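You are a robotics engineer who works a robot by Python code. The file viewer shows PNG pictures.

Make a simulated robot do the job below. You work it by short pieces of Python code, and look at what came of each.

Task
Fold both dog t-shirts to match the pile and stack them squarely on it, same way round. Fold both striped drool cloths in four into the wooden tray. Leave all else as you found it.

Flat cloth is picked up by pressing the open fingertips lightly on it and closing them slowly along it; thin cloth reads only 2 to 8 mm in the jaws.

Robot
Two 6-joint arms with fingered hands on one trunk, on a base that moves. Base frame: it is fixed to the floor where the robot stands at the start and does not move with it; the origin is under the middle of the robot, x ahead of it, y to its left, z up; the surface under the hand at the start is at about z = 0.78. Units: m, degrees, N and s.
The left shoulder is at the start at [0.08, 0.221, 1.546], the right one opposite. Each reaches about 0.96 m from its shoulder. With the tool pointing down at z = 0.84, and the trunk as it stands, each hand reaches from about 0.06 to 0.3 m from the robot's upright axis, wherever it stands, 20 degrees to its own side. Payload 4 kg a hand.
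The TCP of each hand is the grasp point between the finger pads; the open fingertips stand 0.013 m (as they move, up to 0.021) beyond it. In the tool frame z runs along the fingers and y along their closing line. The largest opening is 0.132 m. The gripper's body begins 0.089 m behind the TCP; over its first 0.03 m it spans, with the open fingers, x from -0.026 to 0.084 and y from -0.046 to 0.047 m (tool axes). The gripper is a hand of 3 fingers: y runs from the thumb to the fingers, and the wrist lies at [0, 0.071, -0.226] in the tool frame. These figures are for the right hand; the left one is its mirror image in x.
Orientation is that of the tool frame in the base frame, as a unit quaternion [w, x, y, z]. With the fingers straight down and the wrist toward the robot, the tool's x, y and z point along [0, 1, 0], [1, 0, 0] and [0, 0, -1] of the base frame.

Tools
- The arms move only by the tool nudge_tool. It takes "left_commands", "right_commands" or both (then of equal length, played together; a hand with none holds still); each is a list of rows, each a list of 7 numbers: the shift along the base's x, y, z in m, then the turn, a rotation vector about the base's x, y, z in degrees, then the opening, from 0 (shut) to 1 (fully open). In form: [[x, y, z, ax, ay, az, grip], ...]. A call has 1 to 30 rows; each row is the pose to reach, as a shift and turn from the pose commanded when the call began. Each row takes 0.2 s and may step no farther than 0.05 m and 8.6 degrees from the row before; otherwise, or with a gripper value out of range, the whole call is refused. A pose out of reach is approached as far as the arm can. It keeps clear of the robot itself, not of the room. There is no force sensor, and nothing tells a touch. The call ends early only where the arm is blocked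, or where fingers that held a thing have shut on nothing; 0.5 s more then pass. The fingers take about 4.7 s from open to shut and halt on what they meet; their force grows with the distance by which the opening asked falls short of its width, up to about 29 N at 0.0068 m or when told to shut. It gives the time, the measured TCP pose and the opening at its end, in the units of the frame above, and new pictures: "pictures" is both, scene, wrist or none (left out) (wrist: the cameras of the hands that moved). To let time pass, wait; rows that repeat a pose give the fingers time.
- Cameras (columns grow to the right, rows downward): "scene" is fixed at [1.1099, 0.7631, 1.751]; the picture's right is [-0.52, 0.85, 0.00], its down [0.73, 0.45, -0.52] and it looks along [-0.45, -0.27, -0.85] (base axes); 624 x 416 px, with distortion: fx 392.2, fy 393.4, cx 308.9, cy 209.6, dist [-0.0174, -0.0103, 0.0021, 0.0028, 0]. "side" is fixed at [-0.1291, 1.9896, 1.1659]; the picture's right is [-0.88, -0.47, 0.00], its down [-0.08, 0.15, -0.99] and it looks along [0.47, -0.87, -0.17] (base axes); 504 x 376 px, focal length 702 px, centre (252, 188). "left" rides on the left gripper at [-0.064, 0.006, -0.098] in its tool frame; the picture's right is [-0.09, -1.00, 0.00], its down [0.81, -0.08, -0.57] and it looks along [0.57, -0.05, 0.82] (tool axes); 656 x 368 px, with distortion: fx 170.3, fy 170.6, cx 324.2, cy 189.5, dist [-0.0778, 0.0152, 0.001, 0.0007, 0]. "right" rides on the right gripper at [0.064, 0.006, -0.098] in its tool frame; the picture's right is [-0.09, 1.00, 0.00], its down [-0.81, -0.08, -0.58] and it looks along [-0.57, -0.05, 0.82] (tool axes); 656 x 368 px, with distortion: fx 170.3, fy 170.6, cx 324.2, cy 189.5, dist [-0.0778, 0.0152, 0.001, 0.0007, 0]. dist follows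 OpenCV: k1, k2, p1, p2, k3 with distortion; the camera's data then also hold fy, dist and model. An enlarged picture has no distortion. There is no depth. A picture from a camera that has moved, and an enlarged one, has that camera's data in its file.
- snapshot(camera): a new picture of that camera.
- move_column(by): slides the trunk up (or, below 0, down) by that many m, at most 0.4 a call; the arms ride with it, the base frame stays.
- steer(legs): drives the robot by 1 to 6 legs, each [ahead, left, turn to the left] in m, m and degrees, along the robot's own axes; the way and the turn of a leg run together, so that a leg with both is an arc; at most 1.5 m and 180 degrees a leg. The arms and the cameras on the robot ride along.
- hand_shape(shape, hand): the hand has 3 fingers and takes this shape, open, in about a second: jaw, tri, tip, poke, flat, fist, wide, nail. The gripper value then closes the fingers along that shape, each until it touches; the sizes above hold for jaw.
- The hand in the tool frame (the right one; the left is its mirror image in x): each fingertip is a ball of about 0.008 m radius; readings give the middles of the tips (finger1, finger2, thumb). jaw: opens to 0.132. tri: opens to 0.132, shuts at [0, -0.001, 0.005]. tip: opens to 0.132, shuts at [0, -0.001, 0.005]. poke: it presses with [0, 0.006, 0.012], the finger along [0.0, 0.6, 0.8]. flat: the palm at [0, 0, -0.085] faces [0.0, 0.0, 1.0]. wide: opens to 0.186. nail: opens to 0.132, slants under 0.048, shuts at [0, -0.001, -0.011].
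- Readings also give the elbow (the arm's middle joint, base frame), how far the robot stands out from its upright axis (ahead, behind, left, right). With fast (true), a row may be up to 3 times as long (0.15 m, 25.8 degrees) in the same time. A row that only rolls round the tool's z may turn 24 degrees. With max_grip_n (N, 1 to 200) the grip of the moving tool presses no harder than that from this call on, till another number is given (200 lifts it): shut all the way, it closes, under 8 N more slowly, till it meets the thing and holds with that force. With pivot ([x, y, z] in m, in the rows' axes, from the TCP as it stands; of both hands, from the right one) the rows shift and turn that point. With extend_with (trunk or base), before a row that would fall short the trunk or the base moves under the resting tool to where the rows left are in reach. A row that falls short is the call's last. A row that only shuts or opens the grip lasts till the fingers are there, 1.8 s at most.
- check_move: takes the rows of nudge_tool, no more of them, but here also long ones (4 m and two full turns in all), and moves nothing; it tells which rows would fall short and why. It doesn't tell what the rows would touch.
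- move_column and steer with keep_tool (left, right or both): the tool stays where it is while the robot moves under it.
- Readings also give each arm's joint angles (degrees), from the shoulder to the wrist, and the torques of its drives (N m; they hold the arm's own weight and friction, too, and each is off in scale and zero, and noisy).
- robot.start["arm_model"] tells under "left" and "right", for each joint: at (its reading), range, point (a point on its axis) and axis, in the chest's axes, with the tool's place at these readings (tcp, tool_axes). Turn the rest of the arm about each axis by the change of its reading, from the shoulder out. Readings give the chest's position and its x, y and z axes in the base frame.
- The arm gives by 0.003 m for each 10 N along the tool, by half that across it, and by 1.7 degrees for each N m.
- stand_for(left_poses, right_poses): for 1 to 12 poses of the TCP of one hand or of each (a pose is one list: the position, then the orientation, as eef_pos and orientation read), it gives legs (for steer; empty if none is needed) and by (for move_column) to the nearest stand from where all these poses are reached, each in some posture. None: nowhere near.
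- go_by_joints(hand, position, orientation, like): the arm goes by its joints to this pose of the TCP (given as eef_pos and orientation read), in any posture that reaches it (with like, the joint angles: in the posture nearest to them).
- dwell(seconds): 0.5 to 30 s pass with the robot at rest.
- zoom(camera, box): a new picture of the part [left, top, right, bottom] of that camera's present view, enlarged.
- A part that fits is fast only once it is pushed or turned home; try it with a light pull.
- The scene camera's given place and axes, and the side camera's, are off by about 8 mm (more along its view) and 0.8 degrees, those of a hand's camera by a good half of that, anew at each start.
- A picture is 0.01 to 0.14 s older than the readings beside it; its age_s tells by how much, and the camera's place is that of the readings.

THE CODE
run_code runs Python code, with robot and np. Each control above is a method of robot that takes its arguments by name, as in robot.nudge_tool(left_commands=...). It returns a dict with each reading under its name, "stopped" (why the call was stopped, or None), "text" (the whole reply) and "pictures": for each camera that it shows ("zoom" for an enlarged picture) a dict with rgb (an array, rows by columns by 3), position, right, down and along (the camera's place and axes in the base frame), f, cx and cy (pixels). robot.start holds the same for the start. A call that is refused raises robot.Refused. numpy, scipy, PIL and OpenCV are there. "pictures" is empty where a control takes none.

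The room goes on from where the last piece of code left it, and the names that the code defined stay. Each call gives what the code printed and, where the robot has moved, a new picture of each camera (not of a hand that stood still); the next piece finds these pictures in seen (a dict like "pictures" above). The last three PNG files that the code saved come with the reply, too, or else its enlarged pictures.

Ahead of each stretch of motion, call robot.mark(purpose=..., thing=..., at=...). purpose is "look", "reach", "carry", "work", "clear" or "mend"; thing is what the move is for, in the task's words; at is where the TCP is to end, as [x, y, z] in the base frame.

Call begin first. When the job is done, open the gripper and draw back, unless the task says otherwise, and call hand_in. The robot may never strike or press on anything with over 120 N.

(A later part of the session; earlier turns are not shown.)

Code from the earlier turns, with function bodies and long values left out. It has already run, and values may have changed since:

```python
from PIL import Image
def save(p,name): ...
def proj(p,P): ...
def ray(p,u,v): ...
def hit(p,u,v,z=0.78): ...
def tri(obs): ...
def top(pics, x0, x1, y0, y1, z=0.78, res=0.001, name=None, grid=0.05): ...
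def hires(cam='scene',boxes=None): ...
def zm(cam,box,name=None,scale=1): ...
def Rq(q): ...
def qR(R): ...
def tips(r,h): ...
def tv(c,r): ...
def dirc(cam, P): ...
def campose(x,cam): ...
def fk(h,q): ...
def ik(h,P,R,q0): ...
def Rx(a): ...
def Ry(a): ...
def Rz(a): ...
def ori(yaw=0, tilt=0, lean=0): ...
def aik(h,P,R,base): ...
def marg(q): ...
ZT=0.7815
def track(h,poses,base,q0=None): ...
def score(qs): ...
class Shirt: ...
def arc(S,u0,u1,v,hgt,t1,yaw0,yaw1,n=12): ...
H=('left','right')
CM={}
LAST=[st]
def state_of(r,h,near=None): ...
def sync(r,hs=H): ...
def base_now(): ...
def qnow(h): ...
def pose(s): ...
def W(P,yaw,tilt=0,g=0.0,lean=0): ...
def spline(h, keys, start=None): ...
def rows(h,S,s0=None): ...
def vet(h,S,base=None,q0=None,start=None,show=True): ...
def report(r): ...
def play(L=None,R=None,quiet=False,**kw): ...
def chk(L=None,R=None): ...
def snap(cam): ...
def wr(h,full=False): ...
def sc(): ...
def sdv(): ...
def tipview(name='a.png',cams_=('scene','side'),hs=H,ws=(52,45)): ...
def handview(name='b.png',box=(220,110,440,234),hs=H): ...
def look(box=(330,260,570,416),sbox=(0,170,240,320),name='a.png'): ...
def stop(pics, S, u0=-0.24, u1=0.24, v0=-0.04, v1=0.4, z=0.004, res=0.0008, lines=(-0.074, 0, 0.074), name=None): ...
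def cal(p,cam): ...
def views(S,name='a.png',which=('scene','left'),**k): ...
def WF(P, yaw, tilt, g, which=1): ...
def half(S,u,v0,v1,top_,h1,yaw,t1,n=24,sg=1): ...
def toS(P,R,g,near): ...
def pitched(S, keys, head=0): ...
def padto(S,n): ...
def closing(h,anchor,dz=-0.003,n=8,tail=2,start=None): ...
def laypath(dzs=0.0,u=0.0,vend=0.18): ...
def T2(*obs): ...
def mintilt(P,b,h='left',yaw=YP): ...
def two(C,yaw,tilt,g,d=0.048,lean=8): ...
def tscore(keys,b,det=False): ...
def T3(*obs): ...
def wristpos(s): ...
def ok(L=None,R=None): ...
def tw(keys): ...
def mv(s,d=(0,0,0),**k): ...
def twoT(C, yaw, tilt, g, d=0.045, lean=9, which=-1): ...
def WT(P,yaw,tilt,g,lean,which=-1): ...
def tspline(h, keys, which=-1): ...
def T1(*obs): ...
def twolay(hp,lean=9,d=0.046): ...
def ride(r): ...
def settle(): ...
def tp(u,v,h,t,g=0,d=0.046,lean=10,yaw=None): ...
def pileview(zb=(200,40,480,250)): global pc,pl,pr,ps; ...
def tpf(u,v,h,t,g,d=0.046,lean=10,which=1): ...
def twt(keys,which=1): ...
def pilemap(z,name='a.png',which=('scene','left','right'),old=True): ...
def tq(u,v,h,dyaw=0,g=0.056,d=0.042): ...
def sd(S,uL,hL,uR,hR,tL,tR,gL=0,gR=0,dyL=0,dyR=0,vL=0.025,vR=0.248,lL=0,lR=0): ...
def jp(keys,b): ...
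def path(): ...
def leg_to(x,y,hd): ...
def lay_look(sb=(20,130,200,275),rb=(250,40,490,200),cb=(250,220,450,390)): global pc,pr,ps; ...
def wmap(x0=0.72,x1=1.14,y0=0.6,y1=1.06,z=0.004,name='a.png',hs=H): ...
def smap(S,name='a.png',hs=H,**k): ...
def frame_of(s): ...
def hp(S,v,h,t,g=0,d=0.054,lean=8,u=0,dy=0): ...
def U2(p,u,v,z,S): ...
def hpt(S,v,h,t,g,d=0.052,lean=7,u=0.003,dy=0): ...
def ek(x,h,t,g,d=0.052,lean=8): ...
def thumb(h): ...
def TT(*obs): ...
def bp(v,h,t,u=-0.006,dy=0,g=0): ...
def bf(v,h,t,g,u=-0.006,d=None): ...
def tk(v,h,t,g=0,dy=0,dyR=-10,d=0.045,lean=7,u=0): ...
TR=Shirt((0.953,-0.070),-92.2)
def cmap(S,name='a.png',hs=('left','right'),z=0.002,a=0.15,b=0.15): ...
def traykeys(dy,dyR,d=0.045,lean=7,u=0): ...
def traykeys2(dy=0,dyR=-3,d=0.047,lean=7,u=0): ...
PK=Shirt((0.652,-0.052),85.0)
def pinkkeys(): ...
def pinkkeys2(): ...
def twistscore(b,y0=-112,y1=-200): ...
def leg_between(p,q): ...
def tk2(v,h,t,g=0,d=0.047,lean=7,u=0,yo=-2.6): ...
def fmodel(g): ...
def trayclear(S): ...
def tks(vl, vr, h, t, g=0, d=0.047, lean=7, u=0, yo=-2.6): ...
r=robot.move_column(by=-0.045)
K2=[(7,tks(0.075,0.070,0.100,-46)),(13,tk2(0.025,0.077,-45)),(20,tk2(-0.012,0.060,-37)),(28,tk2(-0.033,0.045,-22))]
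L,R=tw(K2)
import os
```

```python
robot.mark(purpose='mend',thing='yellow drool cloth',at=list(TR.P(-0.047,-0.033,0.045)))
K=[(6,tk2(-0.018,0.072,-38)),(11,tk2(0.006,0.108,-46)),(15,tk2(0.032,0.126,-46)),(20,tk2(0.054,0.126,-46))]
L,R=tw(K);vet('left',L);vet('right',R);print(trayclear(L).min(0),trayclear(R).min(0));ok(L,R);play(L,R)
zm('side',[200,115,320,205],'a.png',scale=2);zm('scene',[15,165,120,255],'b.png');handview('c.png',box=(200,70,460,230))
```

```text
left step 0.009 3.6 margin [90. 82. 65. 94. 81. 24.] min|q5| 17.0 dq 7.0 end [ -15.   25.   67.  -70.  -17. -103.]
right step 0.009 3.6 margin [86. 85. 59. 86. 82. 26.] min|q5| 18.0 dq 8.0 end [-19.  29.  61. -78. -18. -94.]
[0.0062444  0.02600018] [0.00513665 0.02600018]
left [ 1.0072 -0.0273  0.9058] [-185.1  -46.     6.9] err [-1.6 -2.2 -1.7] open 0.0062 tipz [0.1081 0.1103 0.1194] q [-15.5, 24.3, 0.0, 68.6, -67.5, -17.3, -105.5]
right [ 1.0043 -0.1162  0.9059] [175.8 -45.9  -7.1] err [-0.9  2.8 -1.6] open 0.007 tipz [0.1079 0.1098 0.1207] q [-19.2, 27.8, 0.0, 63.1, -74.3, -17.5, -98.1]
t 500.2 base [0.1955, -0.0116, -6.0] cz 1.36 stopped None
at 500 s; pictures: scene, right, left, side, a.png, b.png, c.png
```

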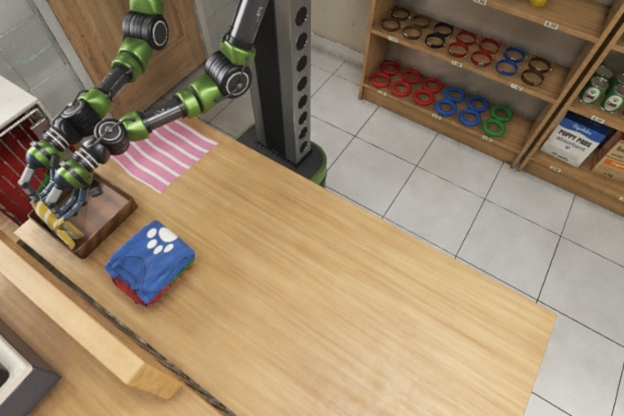

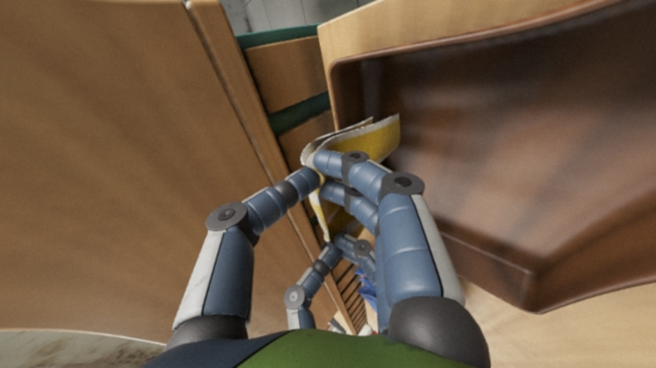

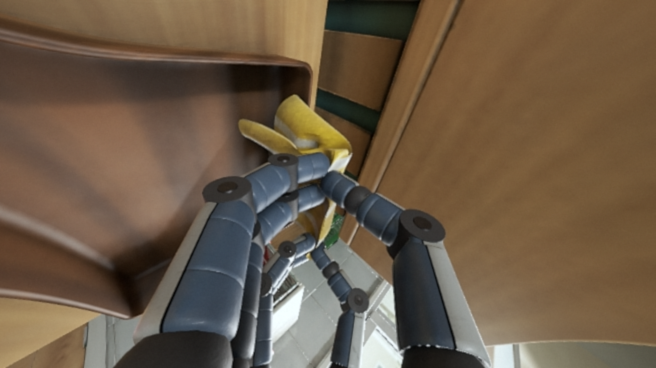

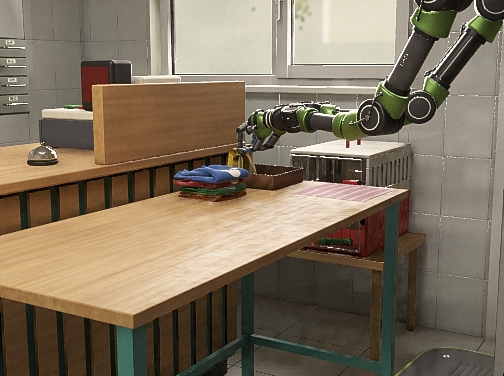

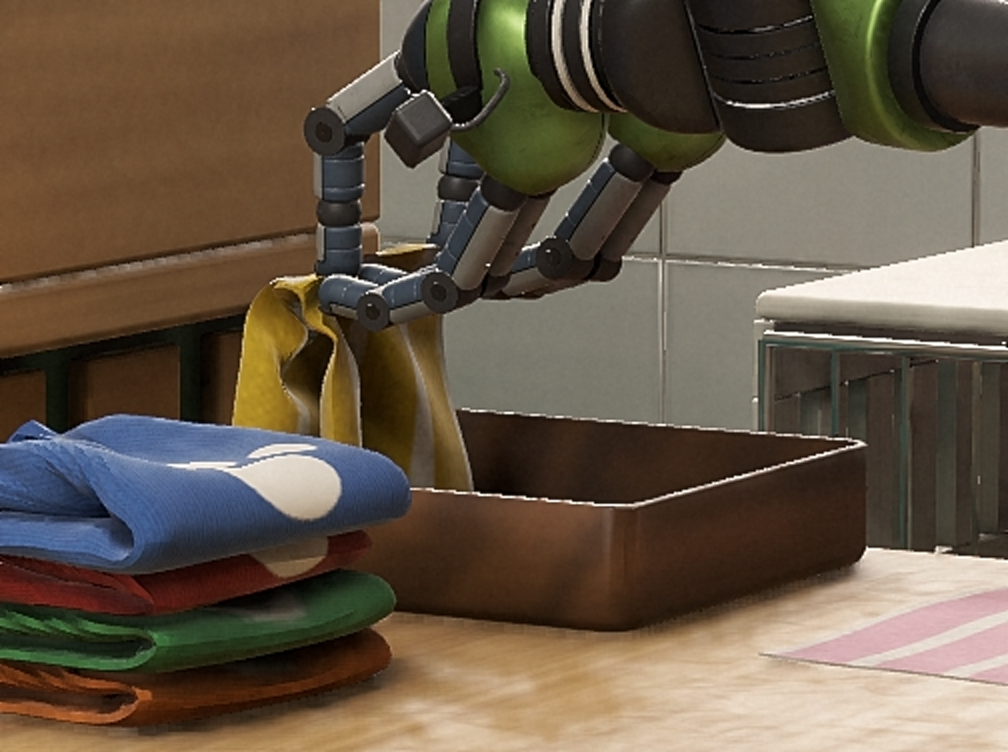

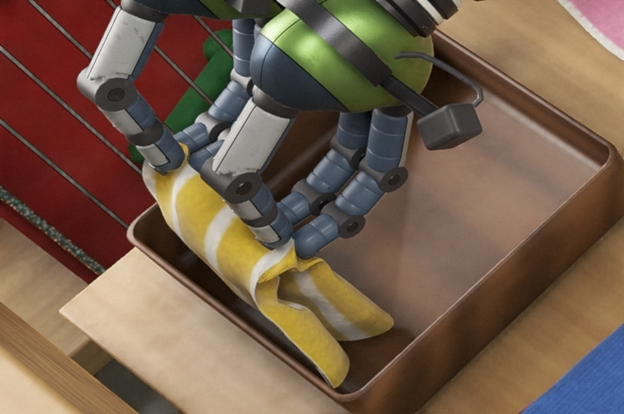

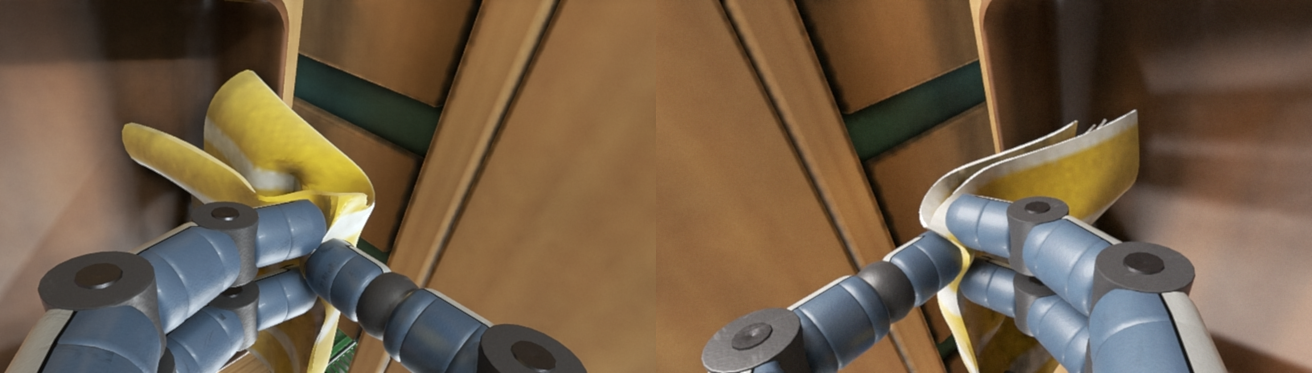

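```python
K=[(3,tks(0.059,0.055,0.136,-46)),(8,tks(0.076,0.061,0.136,-46))]
L,R=tw(K);vet('left',L);vet('right',R);ok(L,R);play(L,R)
zm('side',[200,115,320,205],'a.png',scale=2);zm('scene',[5,170,110,260],'b.png');handview('c.png',box=(200,70,460,230))
```

```text
left step 0.005 0.9 margin [92. 91. 61. 94. 98. 58.] min|q5| 10.0 dq 3.0 end [ -13.   28.   63.  -58.  -10. -114.]
right step 0.005 0.9 margin [86. 93. 57. 84. 91. 74.] min|q5| 18.0 dq 2.0 end [-21.  31.  59. -80. -24. -92.]
left [ 1.0295 -0.0291  0.9154] [-189.7  -46.     6.8] err [-1.2 -2.5 -2.1] open 0.0062 tipz [0.1177 0.1198 0.129 ] q [-13.1, 27.6, 0.0, 65.0, -55.2, -11.0, -118.0]
right [ 1.0118 -0.116   0.9163] [171.3 -45.8  -7. ] err [-0.4  2.7 -1.2] open 0.007 tipz [0.1183 0.1202 0.1311] q [-20.7, 30.0, 0.0, 61.3, -76.9, -23.5, -95.6]
t 502.5 base [0.1955, -0.0116, -6.0] cz 1.36 stopped None
at 503 s; pictures: scene, right, left, side, a.png, b.png, c.png
```

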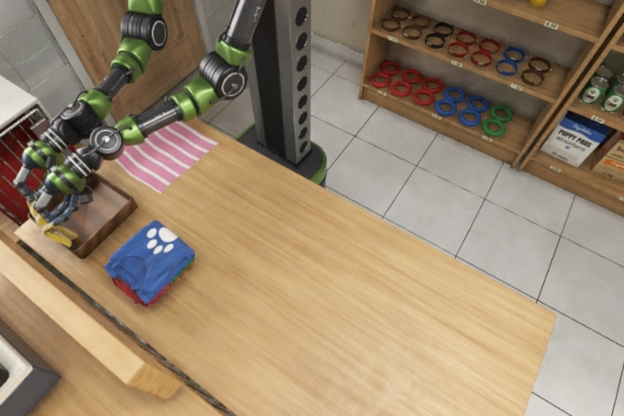

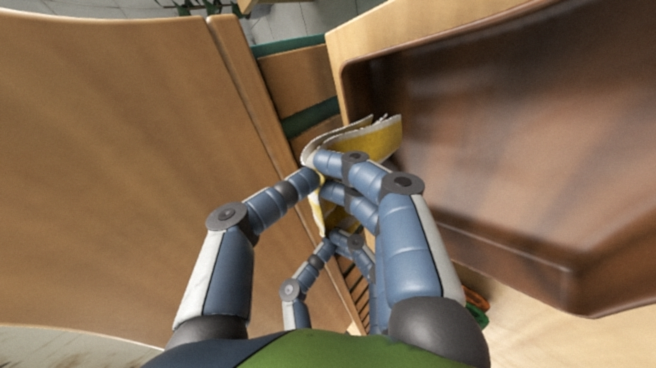

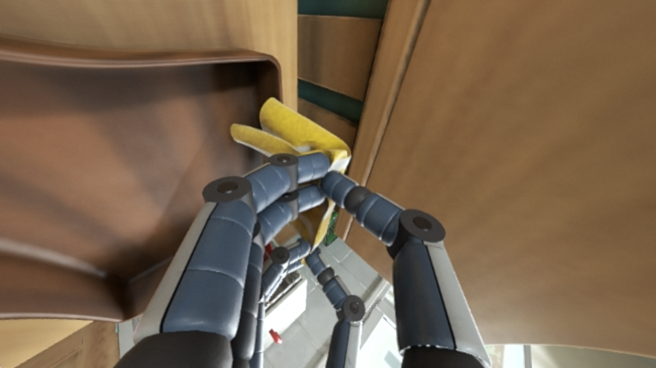

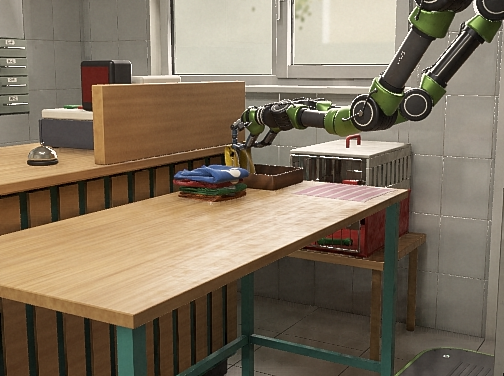

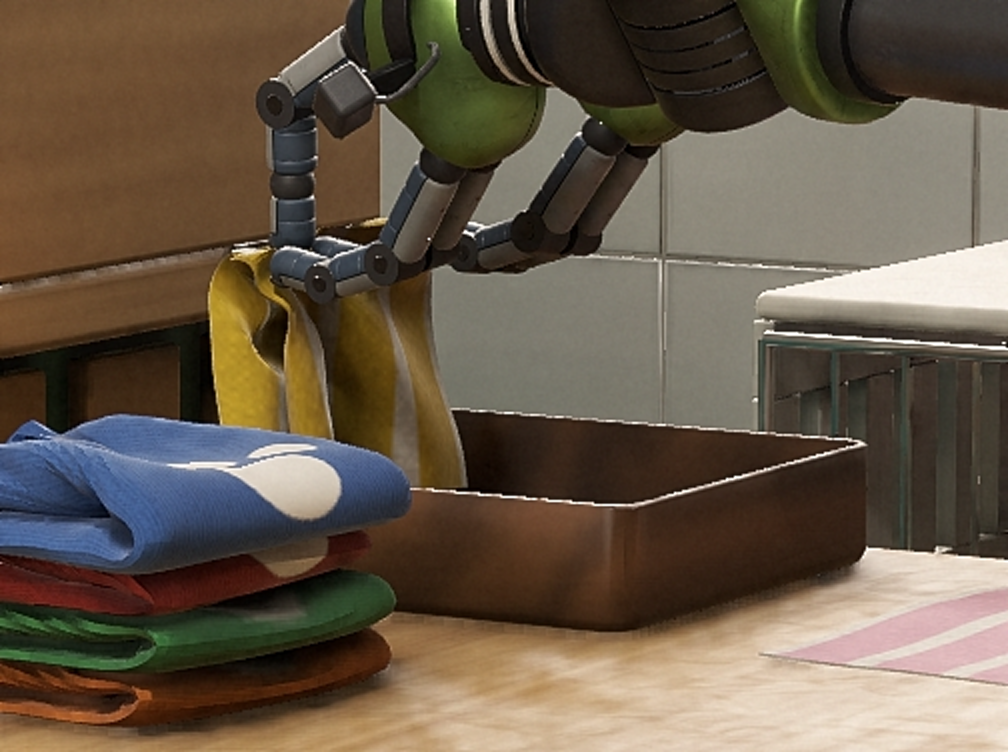

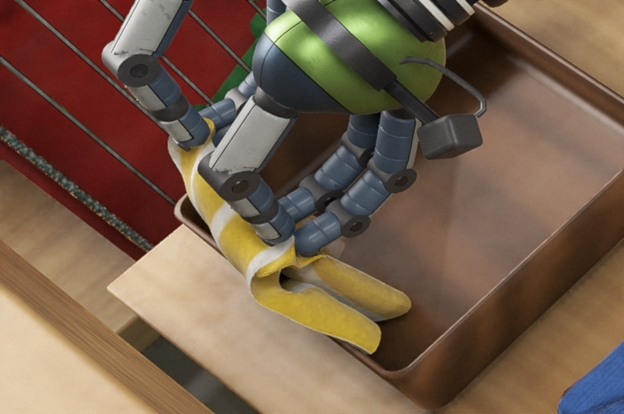

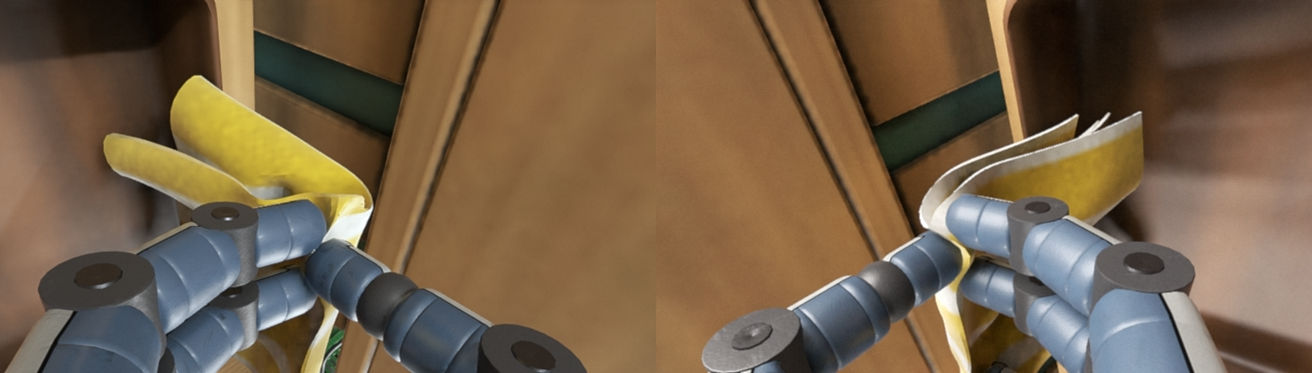

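```python
K=[(5,tks(0.066,0.052,0.119,-46)),(12,tks(0.02,0.012,0.106,-46)),(18,tks(-0.015,-0.02,0.083,-44)),(24,tks(-0.034,-0.037,0.061,-30)),(30,tks(-0.039,-0.041,0.046,-14))]
L,R=tw(K);vet('left',L);vet('right',R);print(trayclear(L).min(0),trayclear(R).min(0))
assert min(trayclear(L)[:,0].min(),trayclear(R)[:,0].min())>0.002
ok(L,R);play(L,R)
cmap(TR,'a.png',hs=('scene','left','right'),z=0.01,a=0.12,b=0.12)
zm('scene',[45,185,115,245],'b.png',scale=2);handview('c.png',box=(200,80,460,240))
```

```text
left step 0.008 3.5 margin [90. 80. 61. 94. 73. 15.] min|q5| 10.0 dq 8.0 end [ -14.   24.   72.  -12.  -42. -157.]
right step 0.007 3.5 margin [85. 83. 57. 79. 74. 19.] min|q5| 22.0 dq 8.0 end [ -18.   26.   67.  -15.  -41. -153.]
[0.00720272 0.02784083] [0.00487496 0.02784083]
left [ 0.9151 -0.0237  0.8261] [-185.6  -14.     7.3] err [-0.7 -2.2 -1.4] open 0.0062 tipz [0.0306 0.0332 0.0376] q [-14.6, 23.1, 0.0, 73.0, -11.9, -42.5, -156.6]
right [ 0.9093 -0.1135  0.8271] [174.9 -14.1  -7.3] err [-0.9  1.9 -0.4] open 0.007 tipz [0.031  0.033  0.0386] q [-18.0, 25.5, 0.0, 69.4, -14.6, -41.8, -153.2]
t 509.1 base [0.1955, -0.0116, -6.0] cz 1.36 stopped None
at 509 s; pictures: scene, right, left, side, a.png, b.png, c.png
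```

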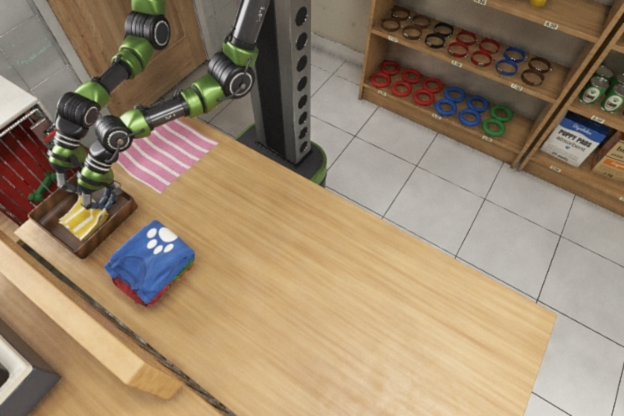

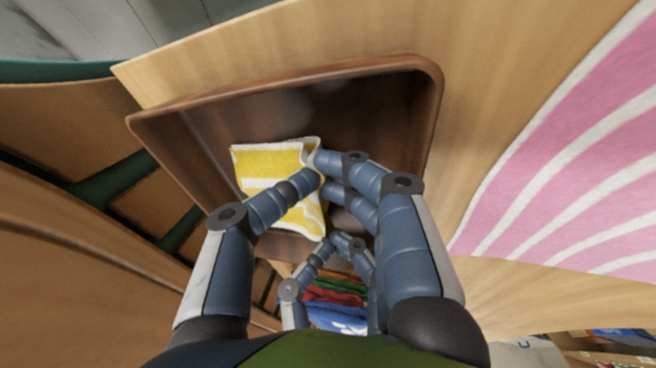

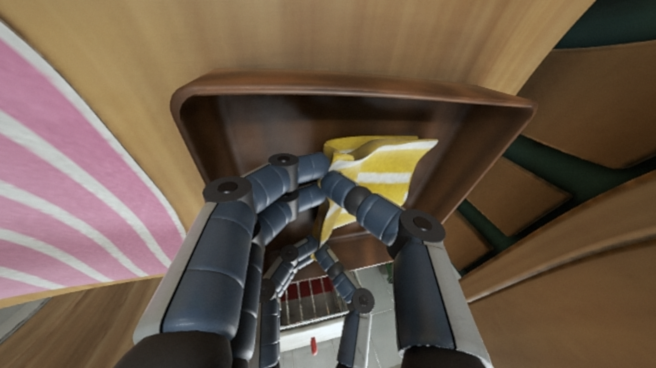

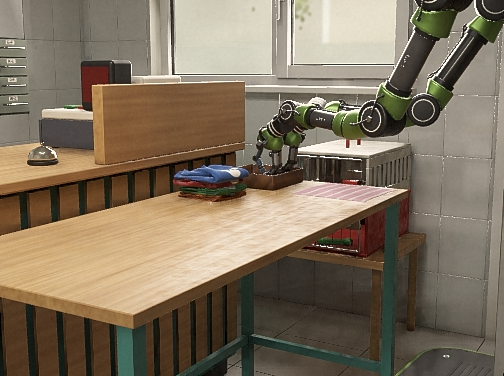

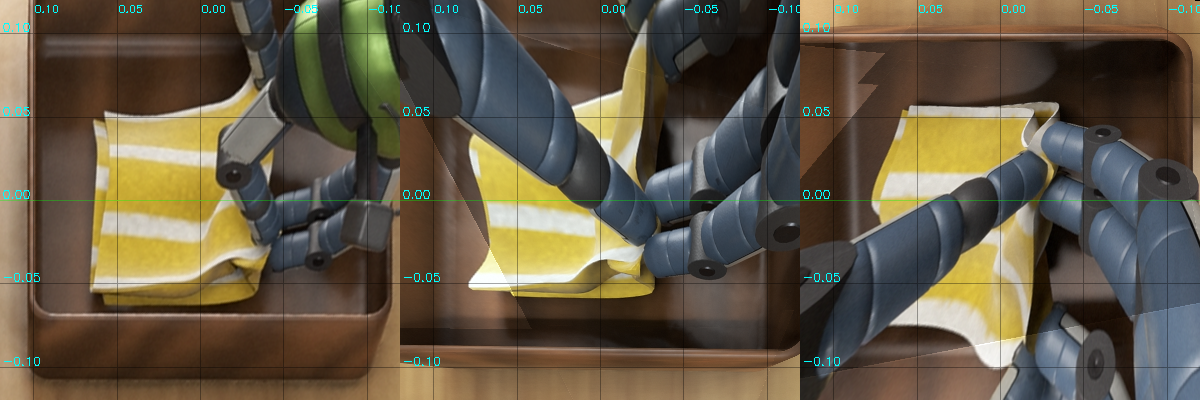

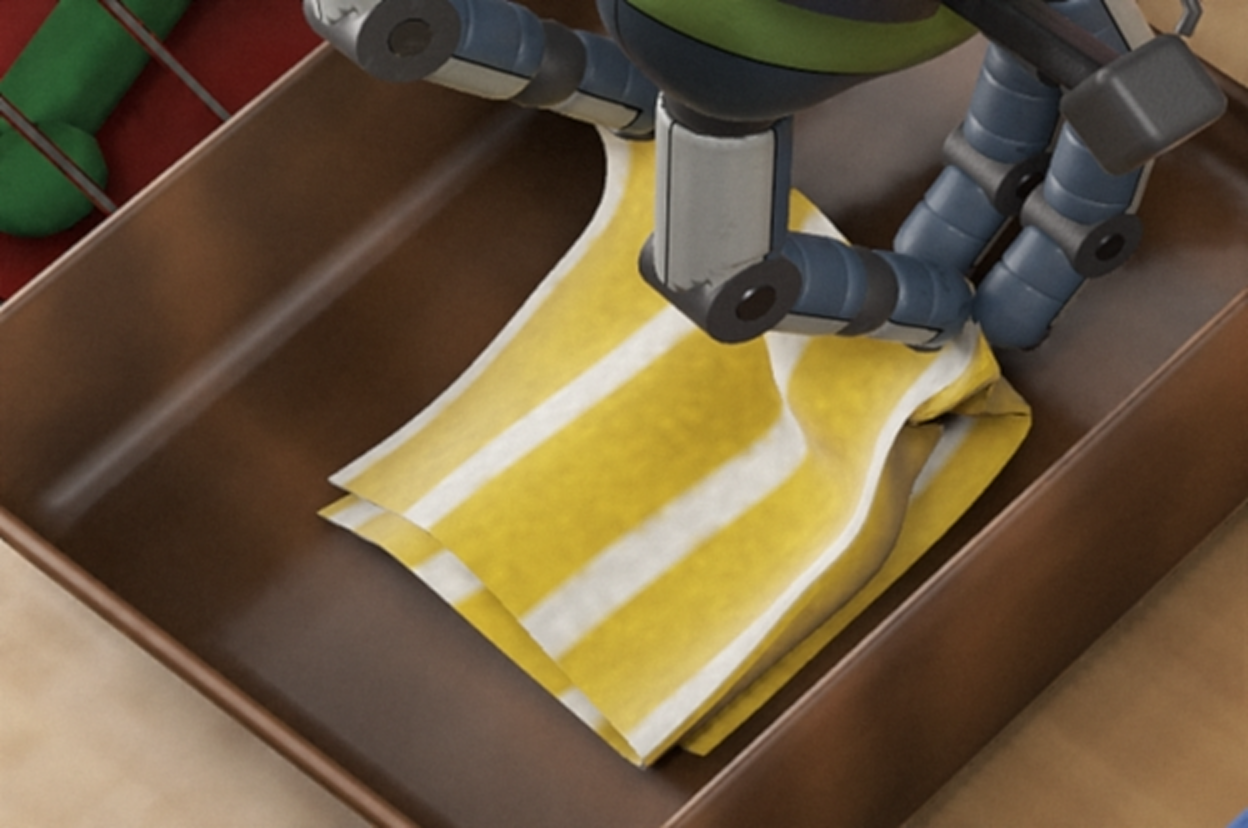

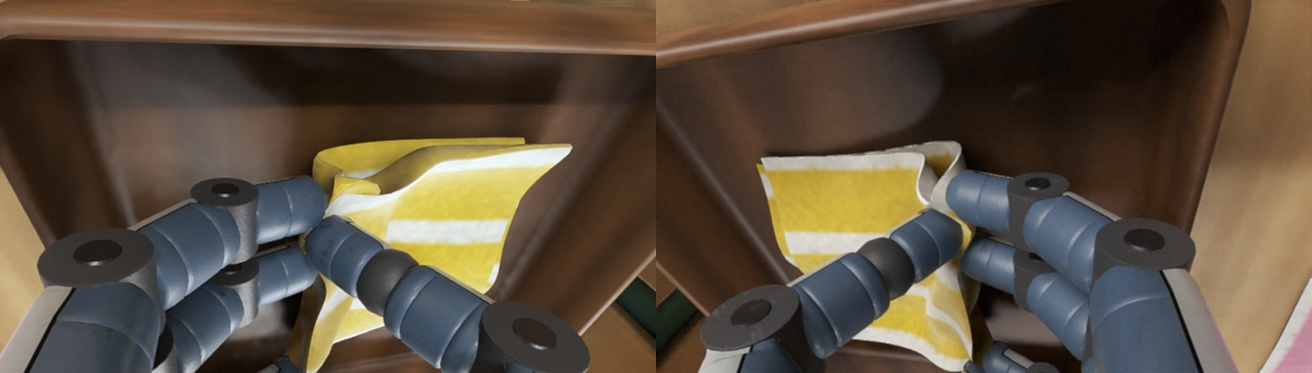

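```python
for h in H: print(h,np.round(TR.uv(thumb(h)),4),thumb(h)[2]-ZT)
for t in (-14,-5,0,5):
  for dz in (-0.005,0,0.005):
    for dv in (0,0.004):
      o=[]
      for h in H:
        s=CM[h];S=tspline(h,[(5,W(thumb(h)+[dv+0.003,0,dz],s[3],t,0.022,s[5]))]);o.append(trayclear(S)[:,0].min().round(4))
      print(t,dz,dv,o)
```

```text
left [-0.0463 -0.0298] 0.04418875533876243
right [ 0.0473 -0.0318] 0.04418875533876243
-14 -0.005 0 [np.float64(-0.0084), np.float64(-0.0098)]
-14 -0.005 0.004 [np.float64(-0.005), np.float64(-0.0078)]
-14 0 0 [np.float64(-0.005), np.float64(-0.0081)]
-14 0 0.004 [np.float64(-0.0026), np.float64(-0.0046)]
-14 0.005 0 [np.float64(-0.0026), np.float64(-0.0044)]
-14 0.005 0.004 [np.float64(0.0006), np.float64(-0.0022)]
-5 -0.005 0 [np.float64(-0.0008), np.float64(-0.0034)]
-5 -0.005 0.004 [np.float64(0.0026), np.float64(-0.0004)]
-5 0 0 [np.float64(0.0014), np.float64(-0.0014)]
-5 0 0.004 [np.float64(0.0051), np.float64(0.0019)]
-5 0.005 0 [np.float64(0.0039), np.float64(0.0008)]
-5 0.005 0.004 [np.float64(0.0075), np.float64(0.0045)]
0 -0.005 0 [np.float64(0.0028), np.float64(-0.0001)]
0 -0.005 0.004 [np.float64(0.0065), np.float64(0.0032)]
0 0 0 [np.float64(0.0048), np.float64(0.0016)]
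0 0 0.004 [np.float64(0.0079), np.float64(0.0051)]
0 0.005 0 [np.float64(0.0068), np.float64(0.0036)]
0 0.005 0.004 [np.float64(0.0082), np.float64(0.0054)]
5 -0.005 0 [np.float64(0.0058), np.float64(0.0028)]
5 -0.005 0.004 [np.float64(0.008), np.float64(0.0052)]
5 0 0 [np.float64(0.0075), np.float64(0.0043)]
5 0 0.004 [np.float64(0.0083), np.float64(0.0055)]
5 0.005 0 [np.float64(0.0082), np.float64(0.0056)]
5 0.005 0.004 [np.float64(0.0086), np.float64(0.0059)]
at 509 s; pictures: none, as the robot has not moved
```

```python
robot.mark(purpose='clear',thing='yellow drool cloth',at=list(TR.P(-0.047,-0.04,0.11)))
S={}
for h in H:
    s=CM[h];T=thumb(h)
    S[h]=tspline(h,[(3,W(T+[0.003,0,-0.003],s[3],-5,0.008,s[5])),(7,W(T+[0.006,0,-0.003],s[3],1,0.023,s[5])),(11,W(T+[0.006,0,0.014],s[3],1,0.026,s[5]))])
    vet(h,S[h]);print(trayclear(S[h]).min(0))
assert min(trayclear(S[h])[:,0].min() for h in H)>0.002
ok(S['left'],S['right']);play(S['left'],S['right'],quiet=True)
r=robot.move_column(by=0.055);print(r['stopped']);ride(r);report(r)
cmap(TR,'a.png',hs=('scene','left','right'),z=0.012,a=0.12,b=0.12)
zm('scene',[45,180,120,245],'b.png',scale=2);handview('c.png',box=(200,80,460,240))
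```

```text
left step 0.006 3.9 margin [ 93.  90.  59. 152.  58.   9.] min|q5| 42.0 dq 3.0 end [ -13.   32.   64.   -4.  -57. -163.]
[0.00607353 0.02728324]
right step 0.006 3.9 margin [ 89.  88.  54. 149.  60.  12.] min|q5| 41.0 dq 3.0 end [ -16.   35.   60.   -5.  -55. -160.]
[0.00305026 0.02728324]
None
left [ 0.9088 -0.0207  0.8968] [-185.5    1.1    7. ] err [-0.4 -0.6 -1.6] open 0.0248 tipz [0.1011 0.1044 0.1028] q [-12.9, 31.7, 0.0, 66.0, -3.7, -58.3, -163.2]
right [ 0.9029 -0.1143  0.8984] [174.7   1.   -7.3] err [-0.4  0.5 -0.2] open 0.0242 tipz [0.1024 0.1058 0.1045] q [-16.2, 34.2, 0.0, 62.0, -5.0, -56.7, -160.7]
t 513.3 base [0.1955, -0.0116, -6.0] cz 1.4151 stopped None
at 513 s; pictures: scene, right, left, side, a.png, b.png, c.png
```

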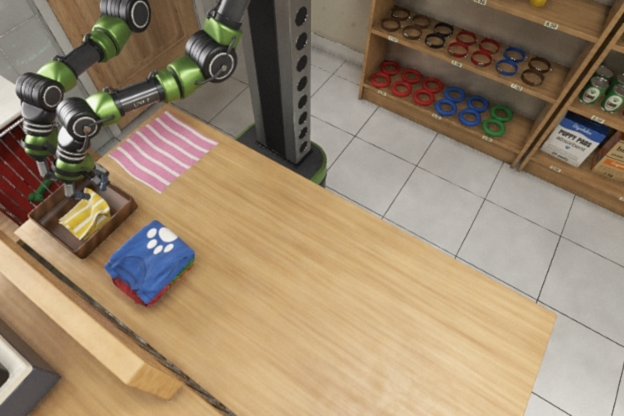

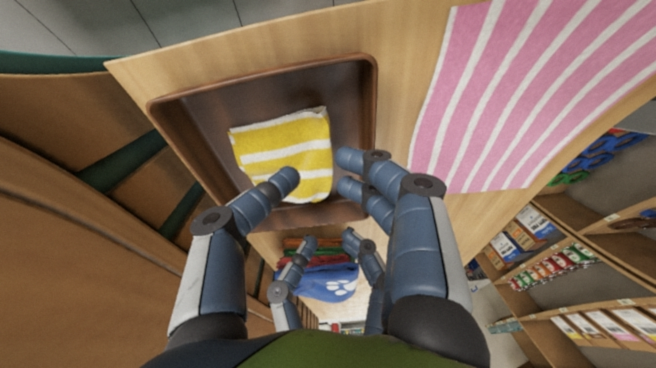

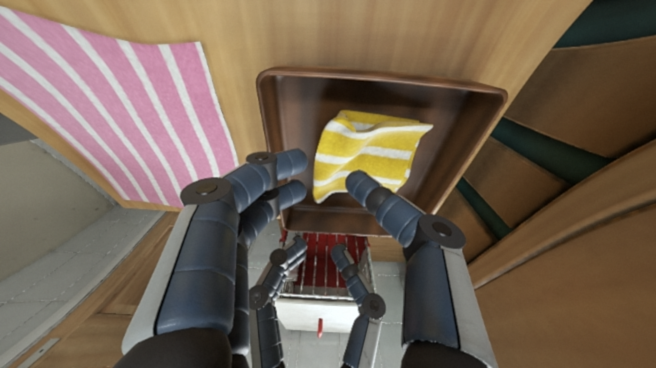

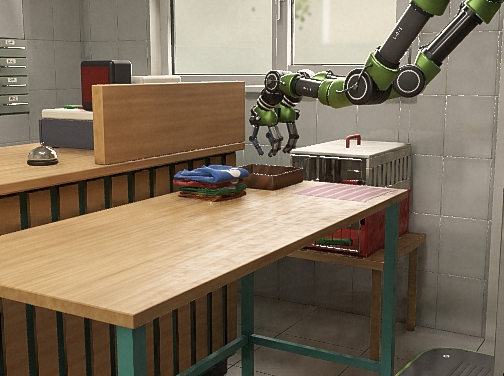

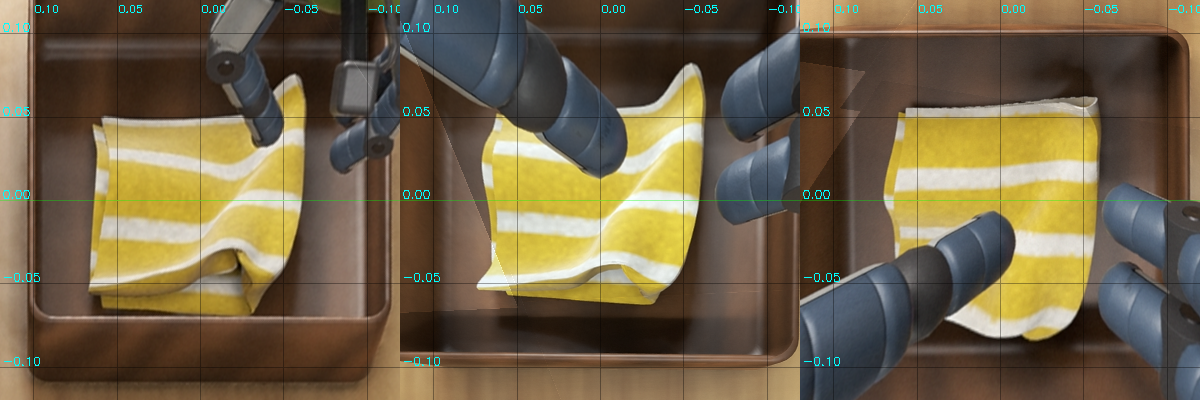

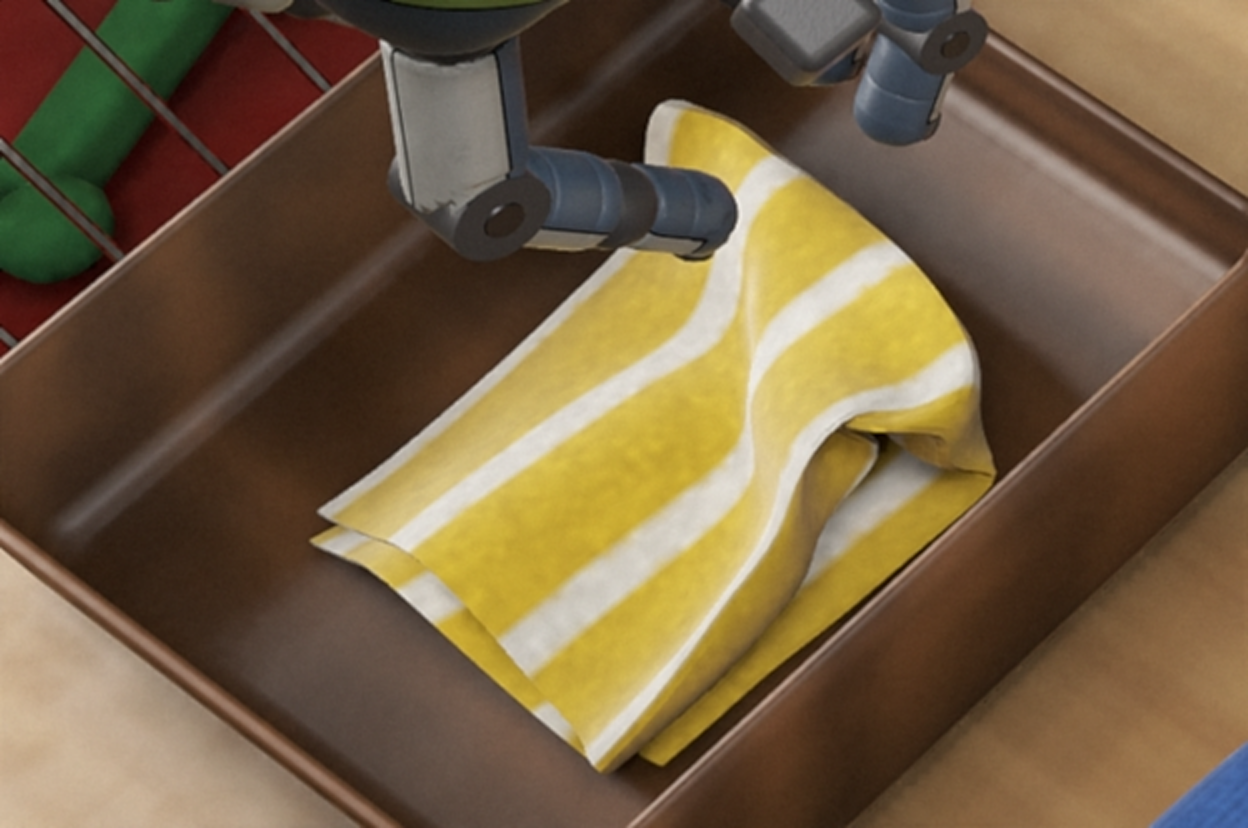

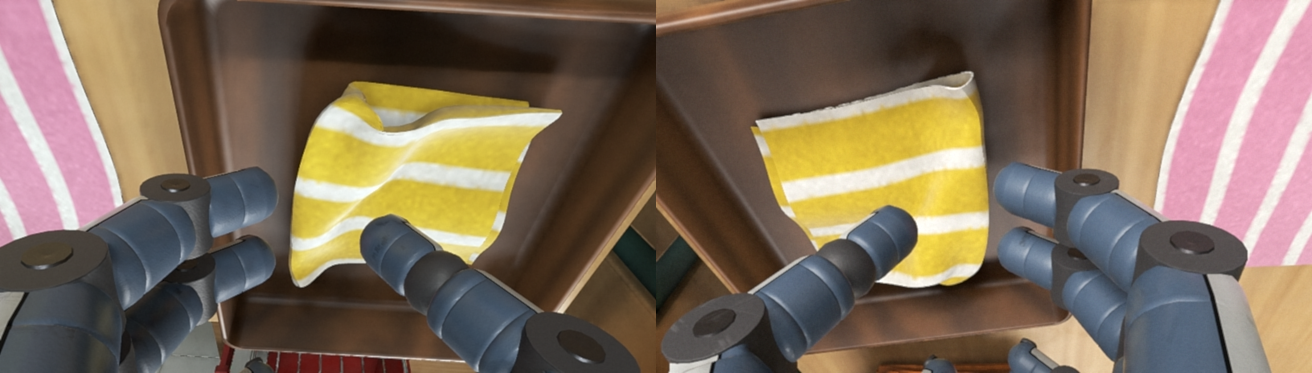

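```python
pc=cal(zm('scene',[45,180,120,245]),'scene');pl=cal(zm('left',[200,80,460,240]),'left');pr=cal(zm('right',[200,80,460,240]),'right')
print(pc['rgb'].shape,pl['rgb'].shape)
for n,obs in [('hump',[(pc,843/2,428/2),(pl,381,131)]),('top far-left',[(pc,603/2,770/2),(pl,562,111)]),('low far-left',[(pc,661/2,765/2),(pl,529,102)]),('low near-left',[(pc,995/2,475/2),(pl,353,83)]),('near-right top',[(pc,665/2,101/2),(pl,300,286),(pr,970-656,74)]),('far-right top',[(pc,320/2,512/2),(pr,756-656,121)])]:
    X,e=tri(obs);print(n,np.round(TR.uv(X),3),round(X[2]-ZT,3),np.round(e,4))
cmap(PK,'a.png',hs=('scene','left','right'),z=0.001,a=0.16,b=0.16)
zm('side',[235,150,315,210],'b.png',scale=2)
```

```text
(414, 624, 3) (373, 656, 3)
hump [-0.047 -0.017] 0.032 [0.0003 0.0003]
top far-left [-0.057  0.068] 0.018 [0.0026 0.0026]
low far-left [-0.055  0.059] 0.003 [0.002 0.002]
low near-left [-0.059 -0.031] 0.002 [0.0016 0.0016]
near-right top [ 0.065 -0.055] 0.025 [0.002  0.0024 0.0013]
far-right top [0.054 0.059] 0.007 [0.0004 0.0004]
at 513 s; pictures: a.png, b.png
```

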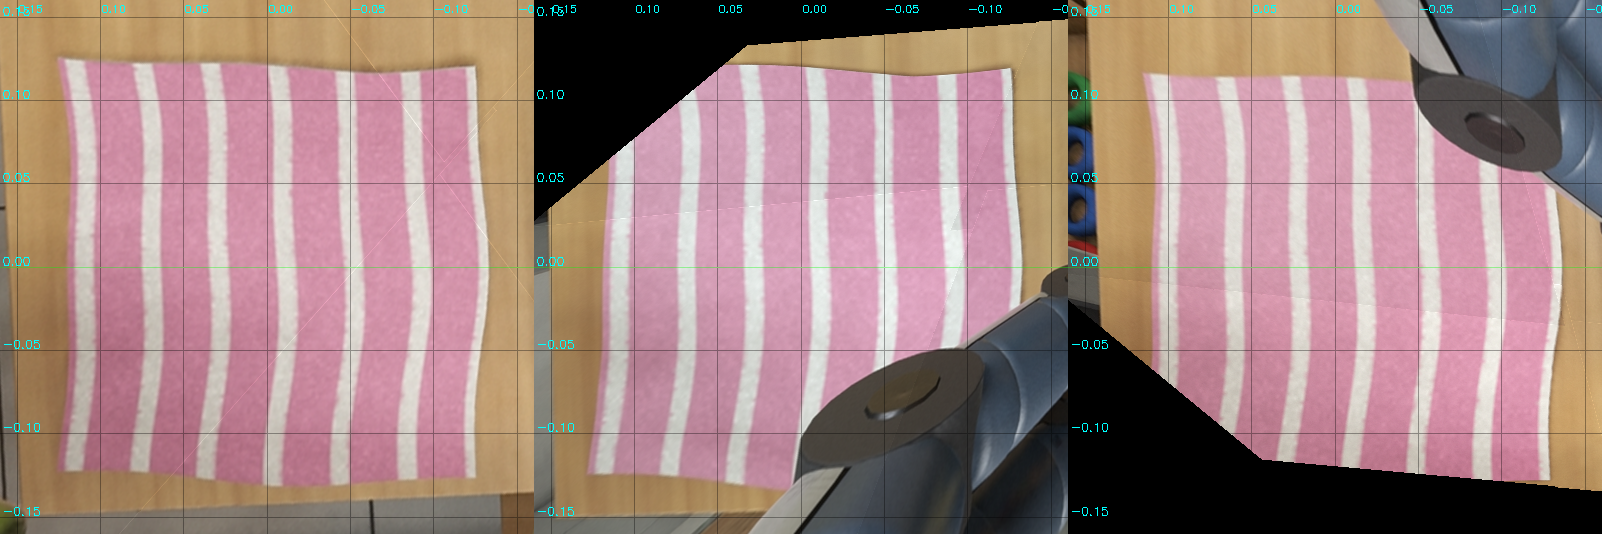

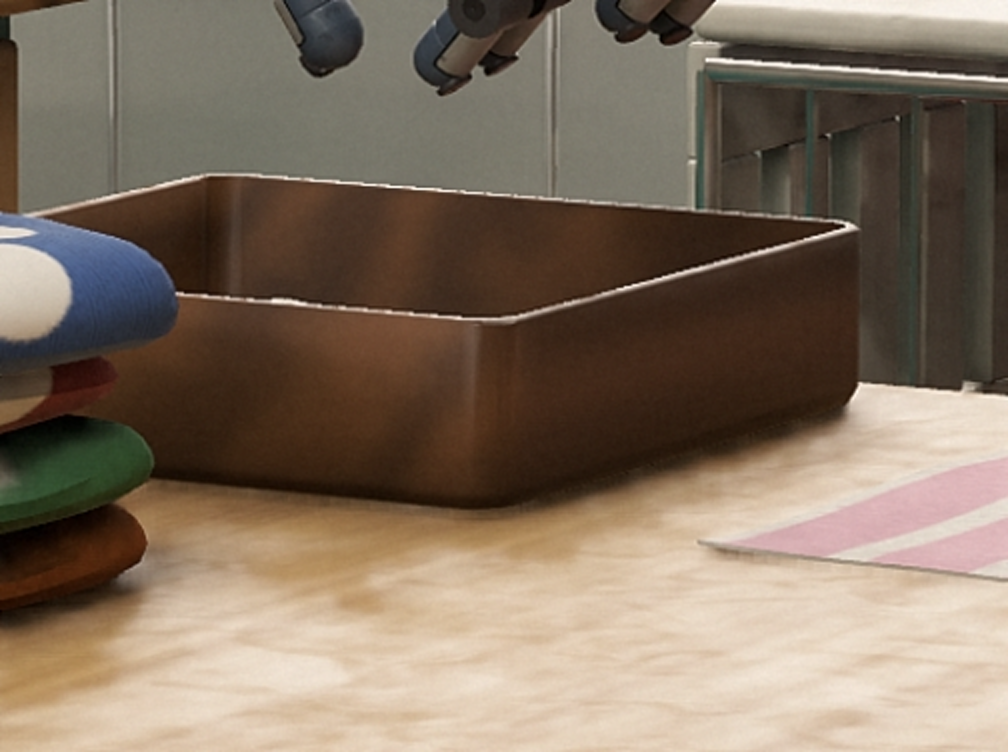

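```python
robot.mark(purpose='reach',thing='pink drool cloth',at=list(PK.P(0.099,-0.004,0.0115)))
a,b=hp(PK,-0.004,0.0115,2,0.026,d=0.104,lean=0,u=-0.005)
L,R=tw([(8,hp(PK,-0.12,0.10,1,0.026,d=0.08,lean=3,u=-0.005)),(17,hp(PK,-0.006,0.035,2,0.026,d=0.104,lean=0,u=-0.005)),(23,(a,b))])
print(trayclear(L[:10]).min(0),trayclear(R[:10]).min(0))
L=np.vstack([L,closing('left',0,dz=-0.0035,start=a)]);R=np.vstack([R,closing('right',0,dz=-0.0035,start=b)])
vet('left',L);vet('right',R);ok(L,R);play(L[:23],R[:23],quiet=True);play(L[23:],R[23:])
handview('a.png');zm('side',[270,150,420,230],'b.png',scale=2)
```

```text
[0.04529161 0.0751823 ] [0.04589445 0.07514628]
left step 0.023 0.7 margin [ 87.  59.  43. 149.  48.   9.] min|q5| 57.0 dq 5.0 end [ -20.   -7.   99.  -15.  -57. -155.]
right step 0.024 0.7 margin [ 87.  60.  43. 150.  48.  10.] min|q5| 55.0 dq 6.0 end [ -20.   -6.   99.  -14.  -57. -157.]
STOP time_s: 522.5
left_eef_pos: [0.6646, 0.0454, 0.7924]
left_orientation: [-0.012, -0.676, 0.737, 0.012]
left_opening: 0.0078
left_shape: jaw
left_fingertips: [[-0.012, 0.0063, 0.003], [0.0121, 0.007, 0.0033], [0.0005, -0.0062, 0.0004]]
left_joint angles: [-20.1, -7.0, 0.0, 100.4, -15.1, -58.3, -155.0]
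left_joint torques: [2.31, 7.34, -0.14, 6.49, -0.22, 0.22, 0.16]
left_elbow: [0.293, 0.203, 1.038]
right_eef_pos: [0.6465, -0.16, 0.7944]
right_orientation: [-0.01, -0.676, 0.737, 0.017]
right_opening: 0.0
right_shape: jaw
right_fingertips: [[0.0119, 0.0021, 0.0046], [-0.0116, 0.0011, 0.0053], [0.0
left [0.6646 0.0454 0.7924] [-1.849e+02  1.900e+00  1.000e-01] err [0. 0. 0.] open 0.0078 tipz [ 0.0001 -0.0001  0.0023] q [-20.1, -7.0, 0.0, 100.4, -15.1, -58.3, -155.0]
right [ 0.6465 -0.16    0.7944] [175.    2.2  -0.5] err [0. 0. 0.] open 0.0 tipz [ 0.0003 -0.0003  0.003 ] q [-20.2, -6.3, 0.0, 100.1, -13.2, -58.1, -157.4]
t 522.5 base [0.1955, -0.0116, -6.0] cz 1.4149 stopped stopped in row 10 (right hand): the held thing left the tool; the commanded pose is now the measured one
Traceback (most recent call last):
  File "code189", line 6, in <module>
    vet('left',L);vet('right',R);ok(L,R);play(L[:23],R[:23],quiet=True);play(L[23:],R[23:])
                                                                        ~~~~^^^^^^^^^^^^^^^
  File "code11", line 50, in play
    print('STOP',r['text'][:600]);sync(r,list(S));report(r);raise RuntimeError('stopped')
                                                            ^^^^^^^^^^^^^^^^^^^^^^^^^^^^^
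RuntimeError: stopped
at 523 s; pictures: scene, right, left, side
```

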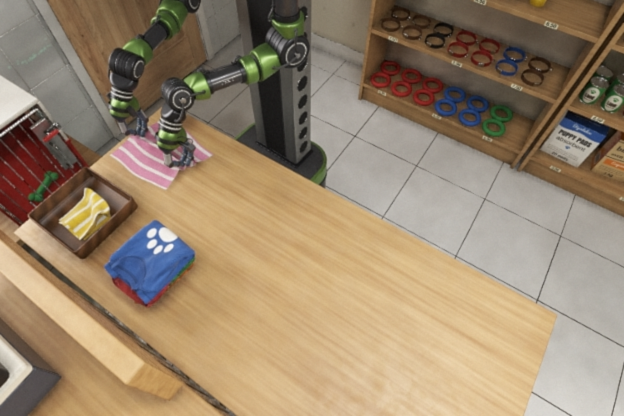

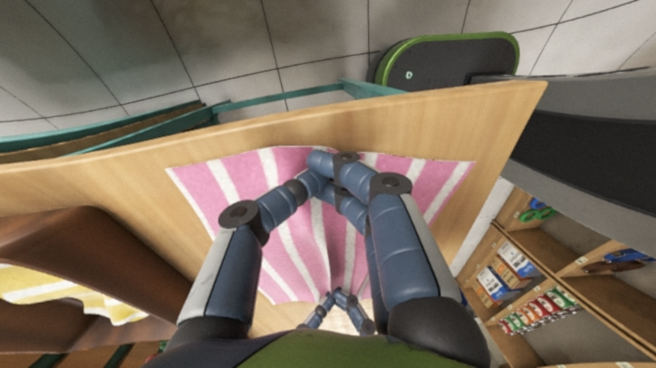

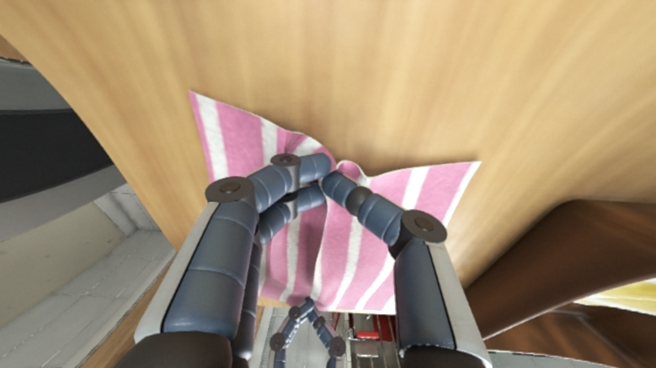

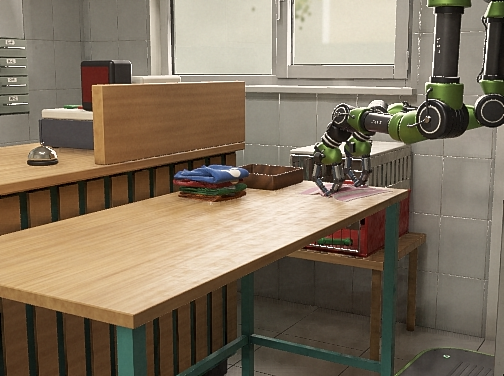

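```python
print(LAST[0]['text'][:2500])
handview('a.png');zm('side',[285,160,405,215],'b.png',scale=2)
cmap(PK,'c.png',hs=('scene','left','right'),z=0.001,a=0.16,b=0.16)
```

```text
time_s: 522.5
left_eef_pos: [0.6646, 0.0454, 0.7924]
left_orientation: [-0.012, -0.676, 0.737, 0.012]
left_opening: 0.0078
left_shape: jaw
left_fingertips: [[-0.012, 0.0063, 0.003], [0.0121, 0.007, 0.0033], [0.0005, -0.0062, 0.0004]]
left_joint angles: [-20.1, -7.0, 0.0, 100.4, -15.1, -58.3, -155.0]
left_joint torques: [2.31, 7.34, -0.14, 6.49, -0.22, 0.22, 0.16]
left_elbow: [0.293, 0.203, 1.038]
right_eef_pos: [0.6465, -0.16, 0.7944]
right_orientation: [-0.01, -0.676, 0.737, 0.017]
right_opening: 0.0
right_shape: jaw
right_fingertips: [[0.0119, 0.0021, 0.0046], [-0.0116, 0.0011, 0.0053], [0.0005, -0.0006, 0.0019]]
right_joint angles: [-20.2, -6.3, 0.0, 100.1, -13.2, -58.1, -157.4]
right_joint torques: [0.08, 8.79, -0.05, 7.86, -0.24, 0.41, -0.12]
right_elbow: [0.25, -0.24, 1.038]
left joints allow a turn about the tool's z of: [10.0, -100.0]
right joints allow a turn about the tool's z of: [100.0, -10.0]
trunk travel left (down, up): [-0.668, 0.172]
robot x, y, heading: [0.1955, -0.0116, -6.0]
stands out: [0.52, 0.29, 0.31, 0.31]
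chest position: [0.1984, -0.0118, 1.4149]
chest axes: [[0.9944, -0.1053, -0.0012], [0.1053, 0.9944, 0.0], [0.0012, -0.0001, 1.0]]
stopped in row 10 (right hand): the held thing left the tool; the commanded pose is now the measured one
at 535 s; pictures: a.png, b.png, c.png
```

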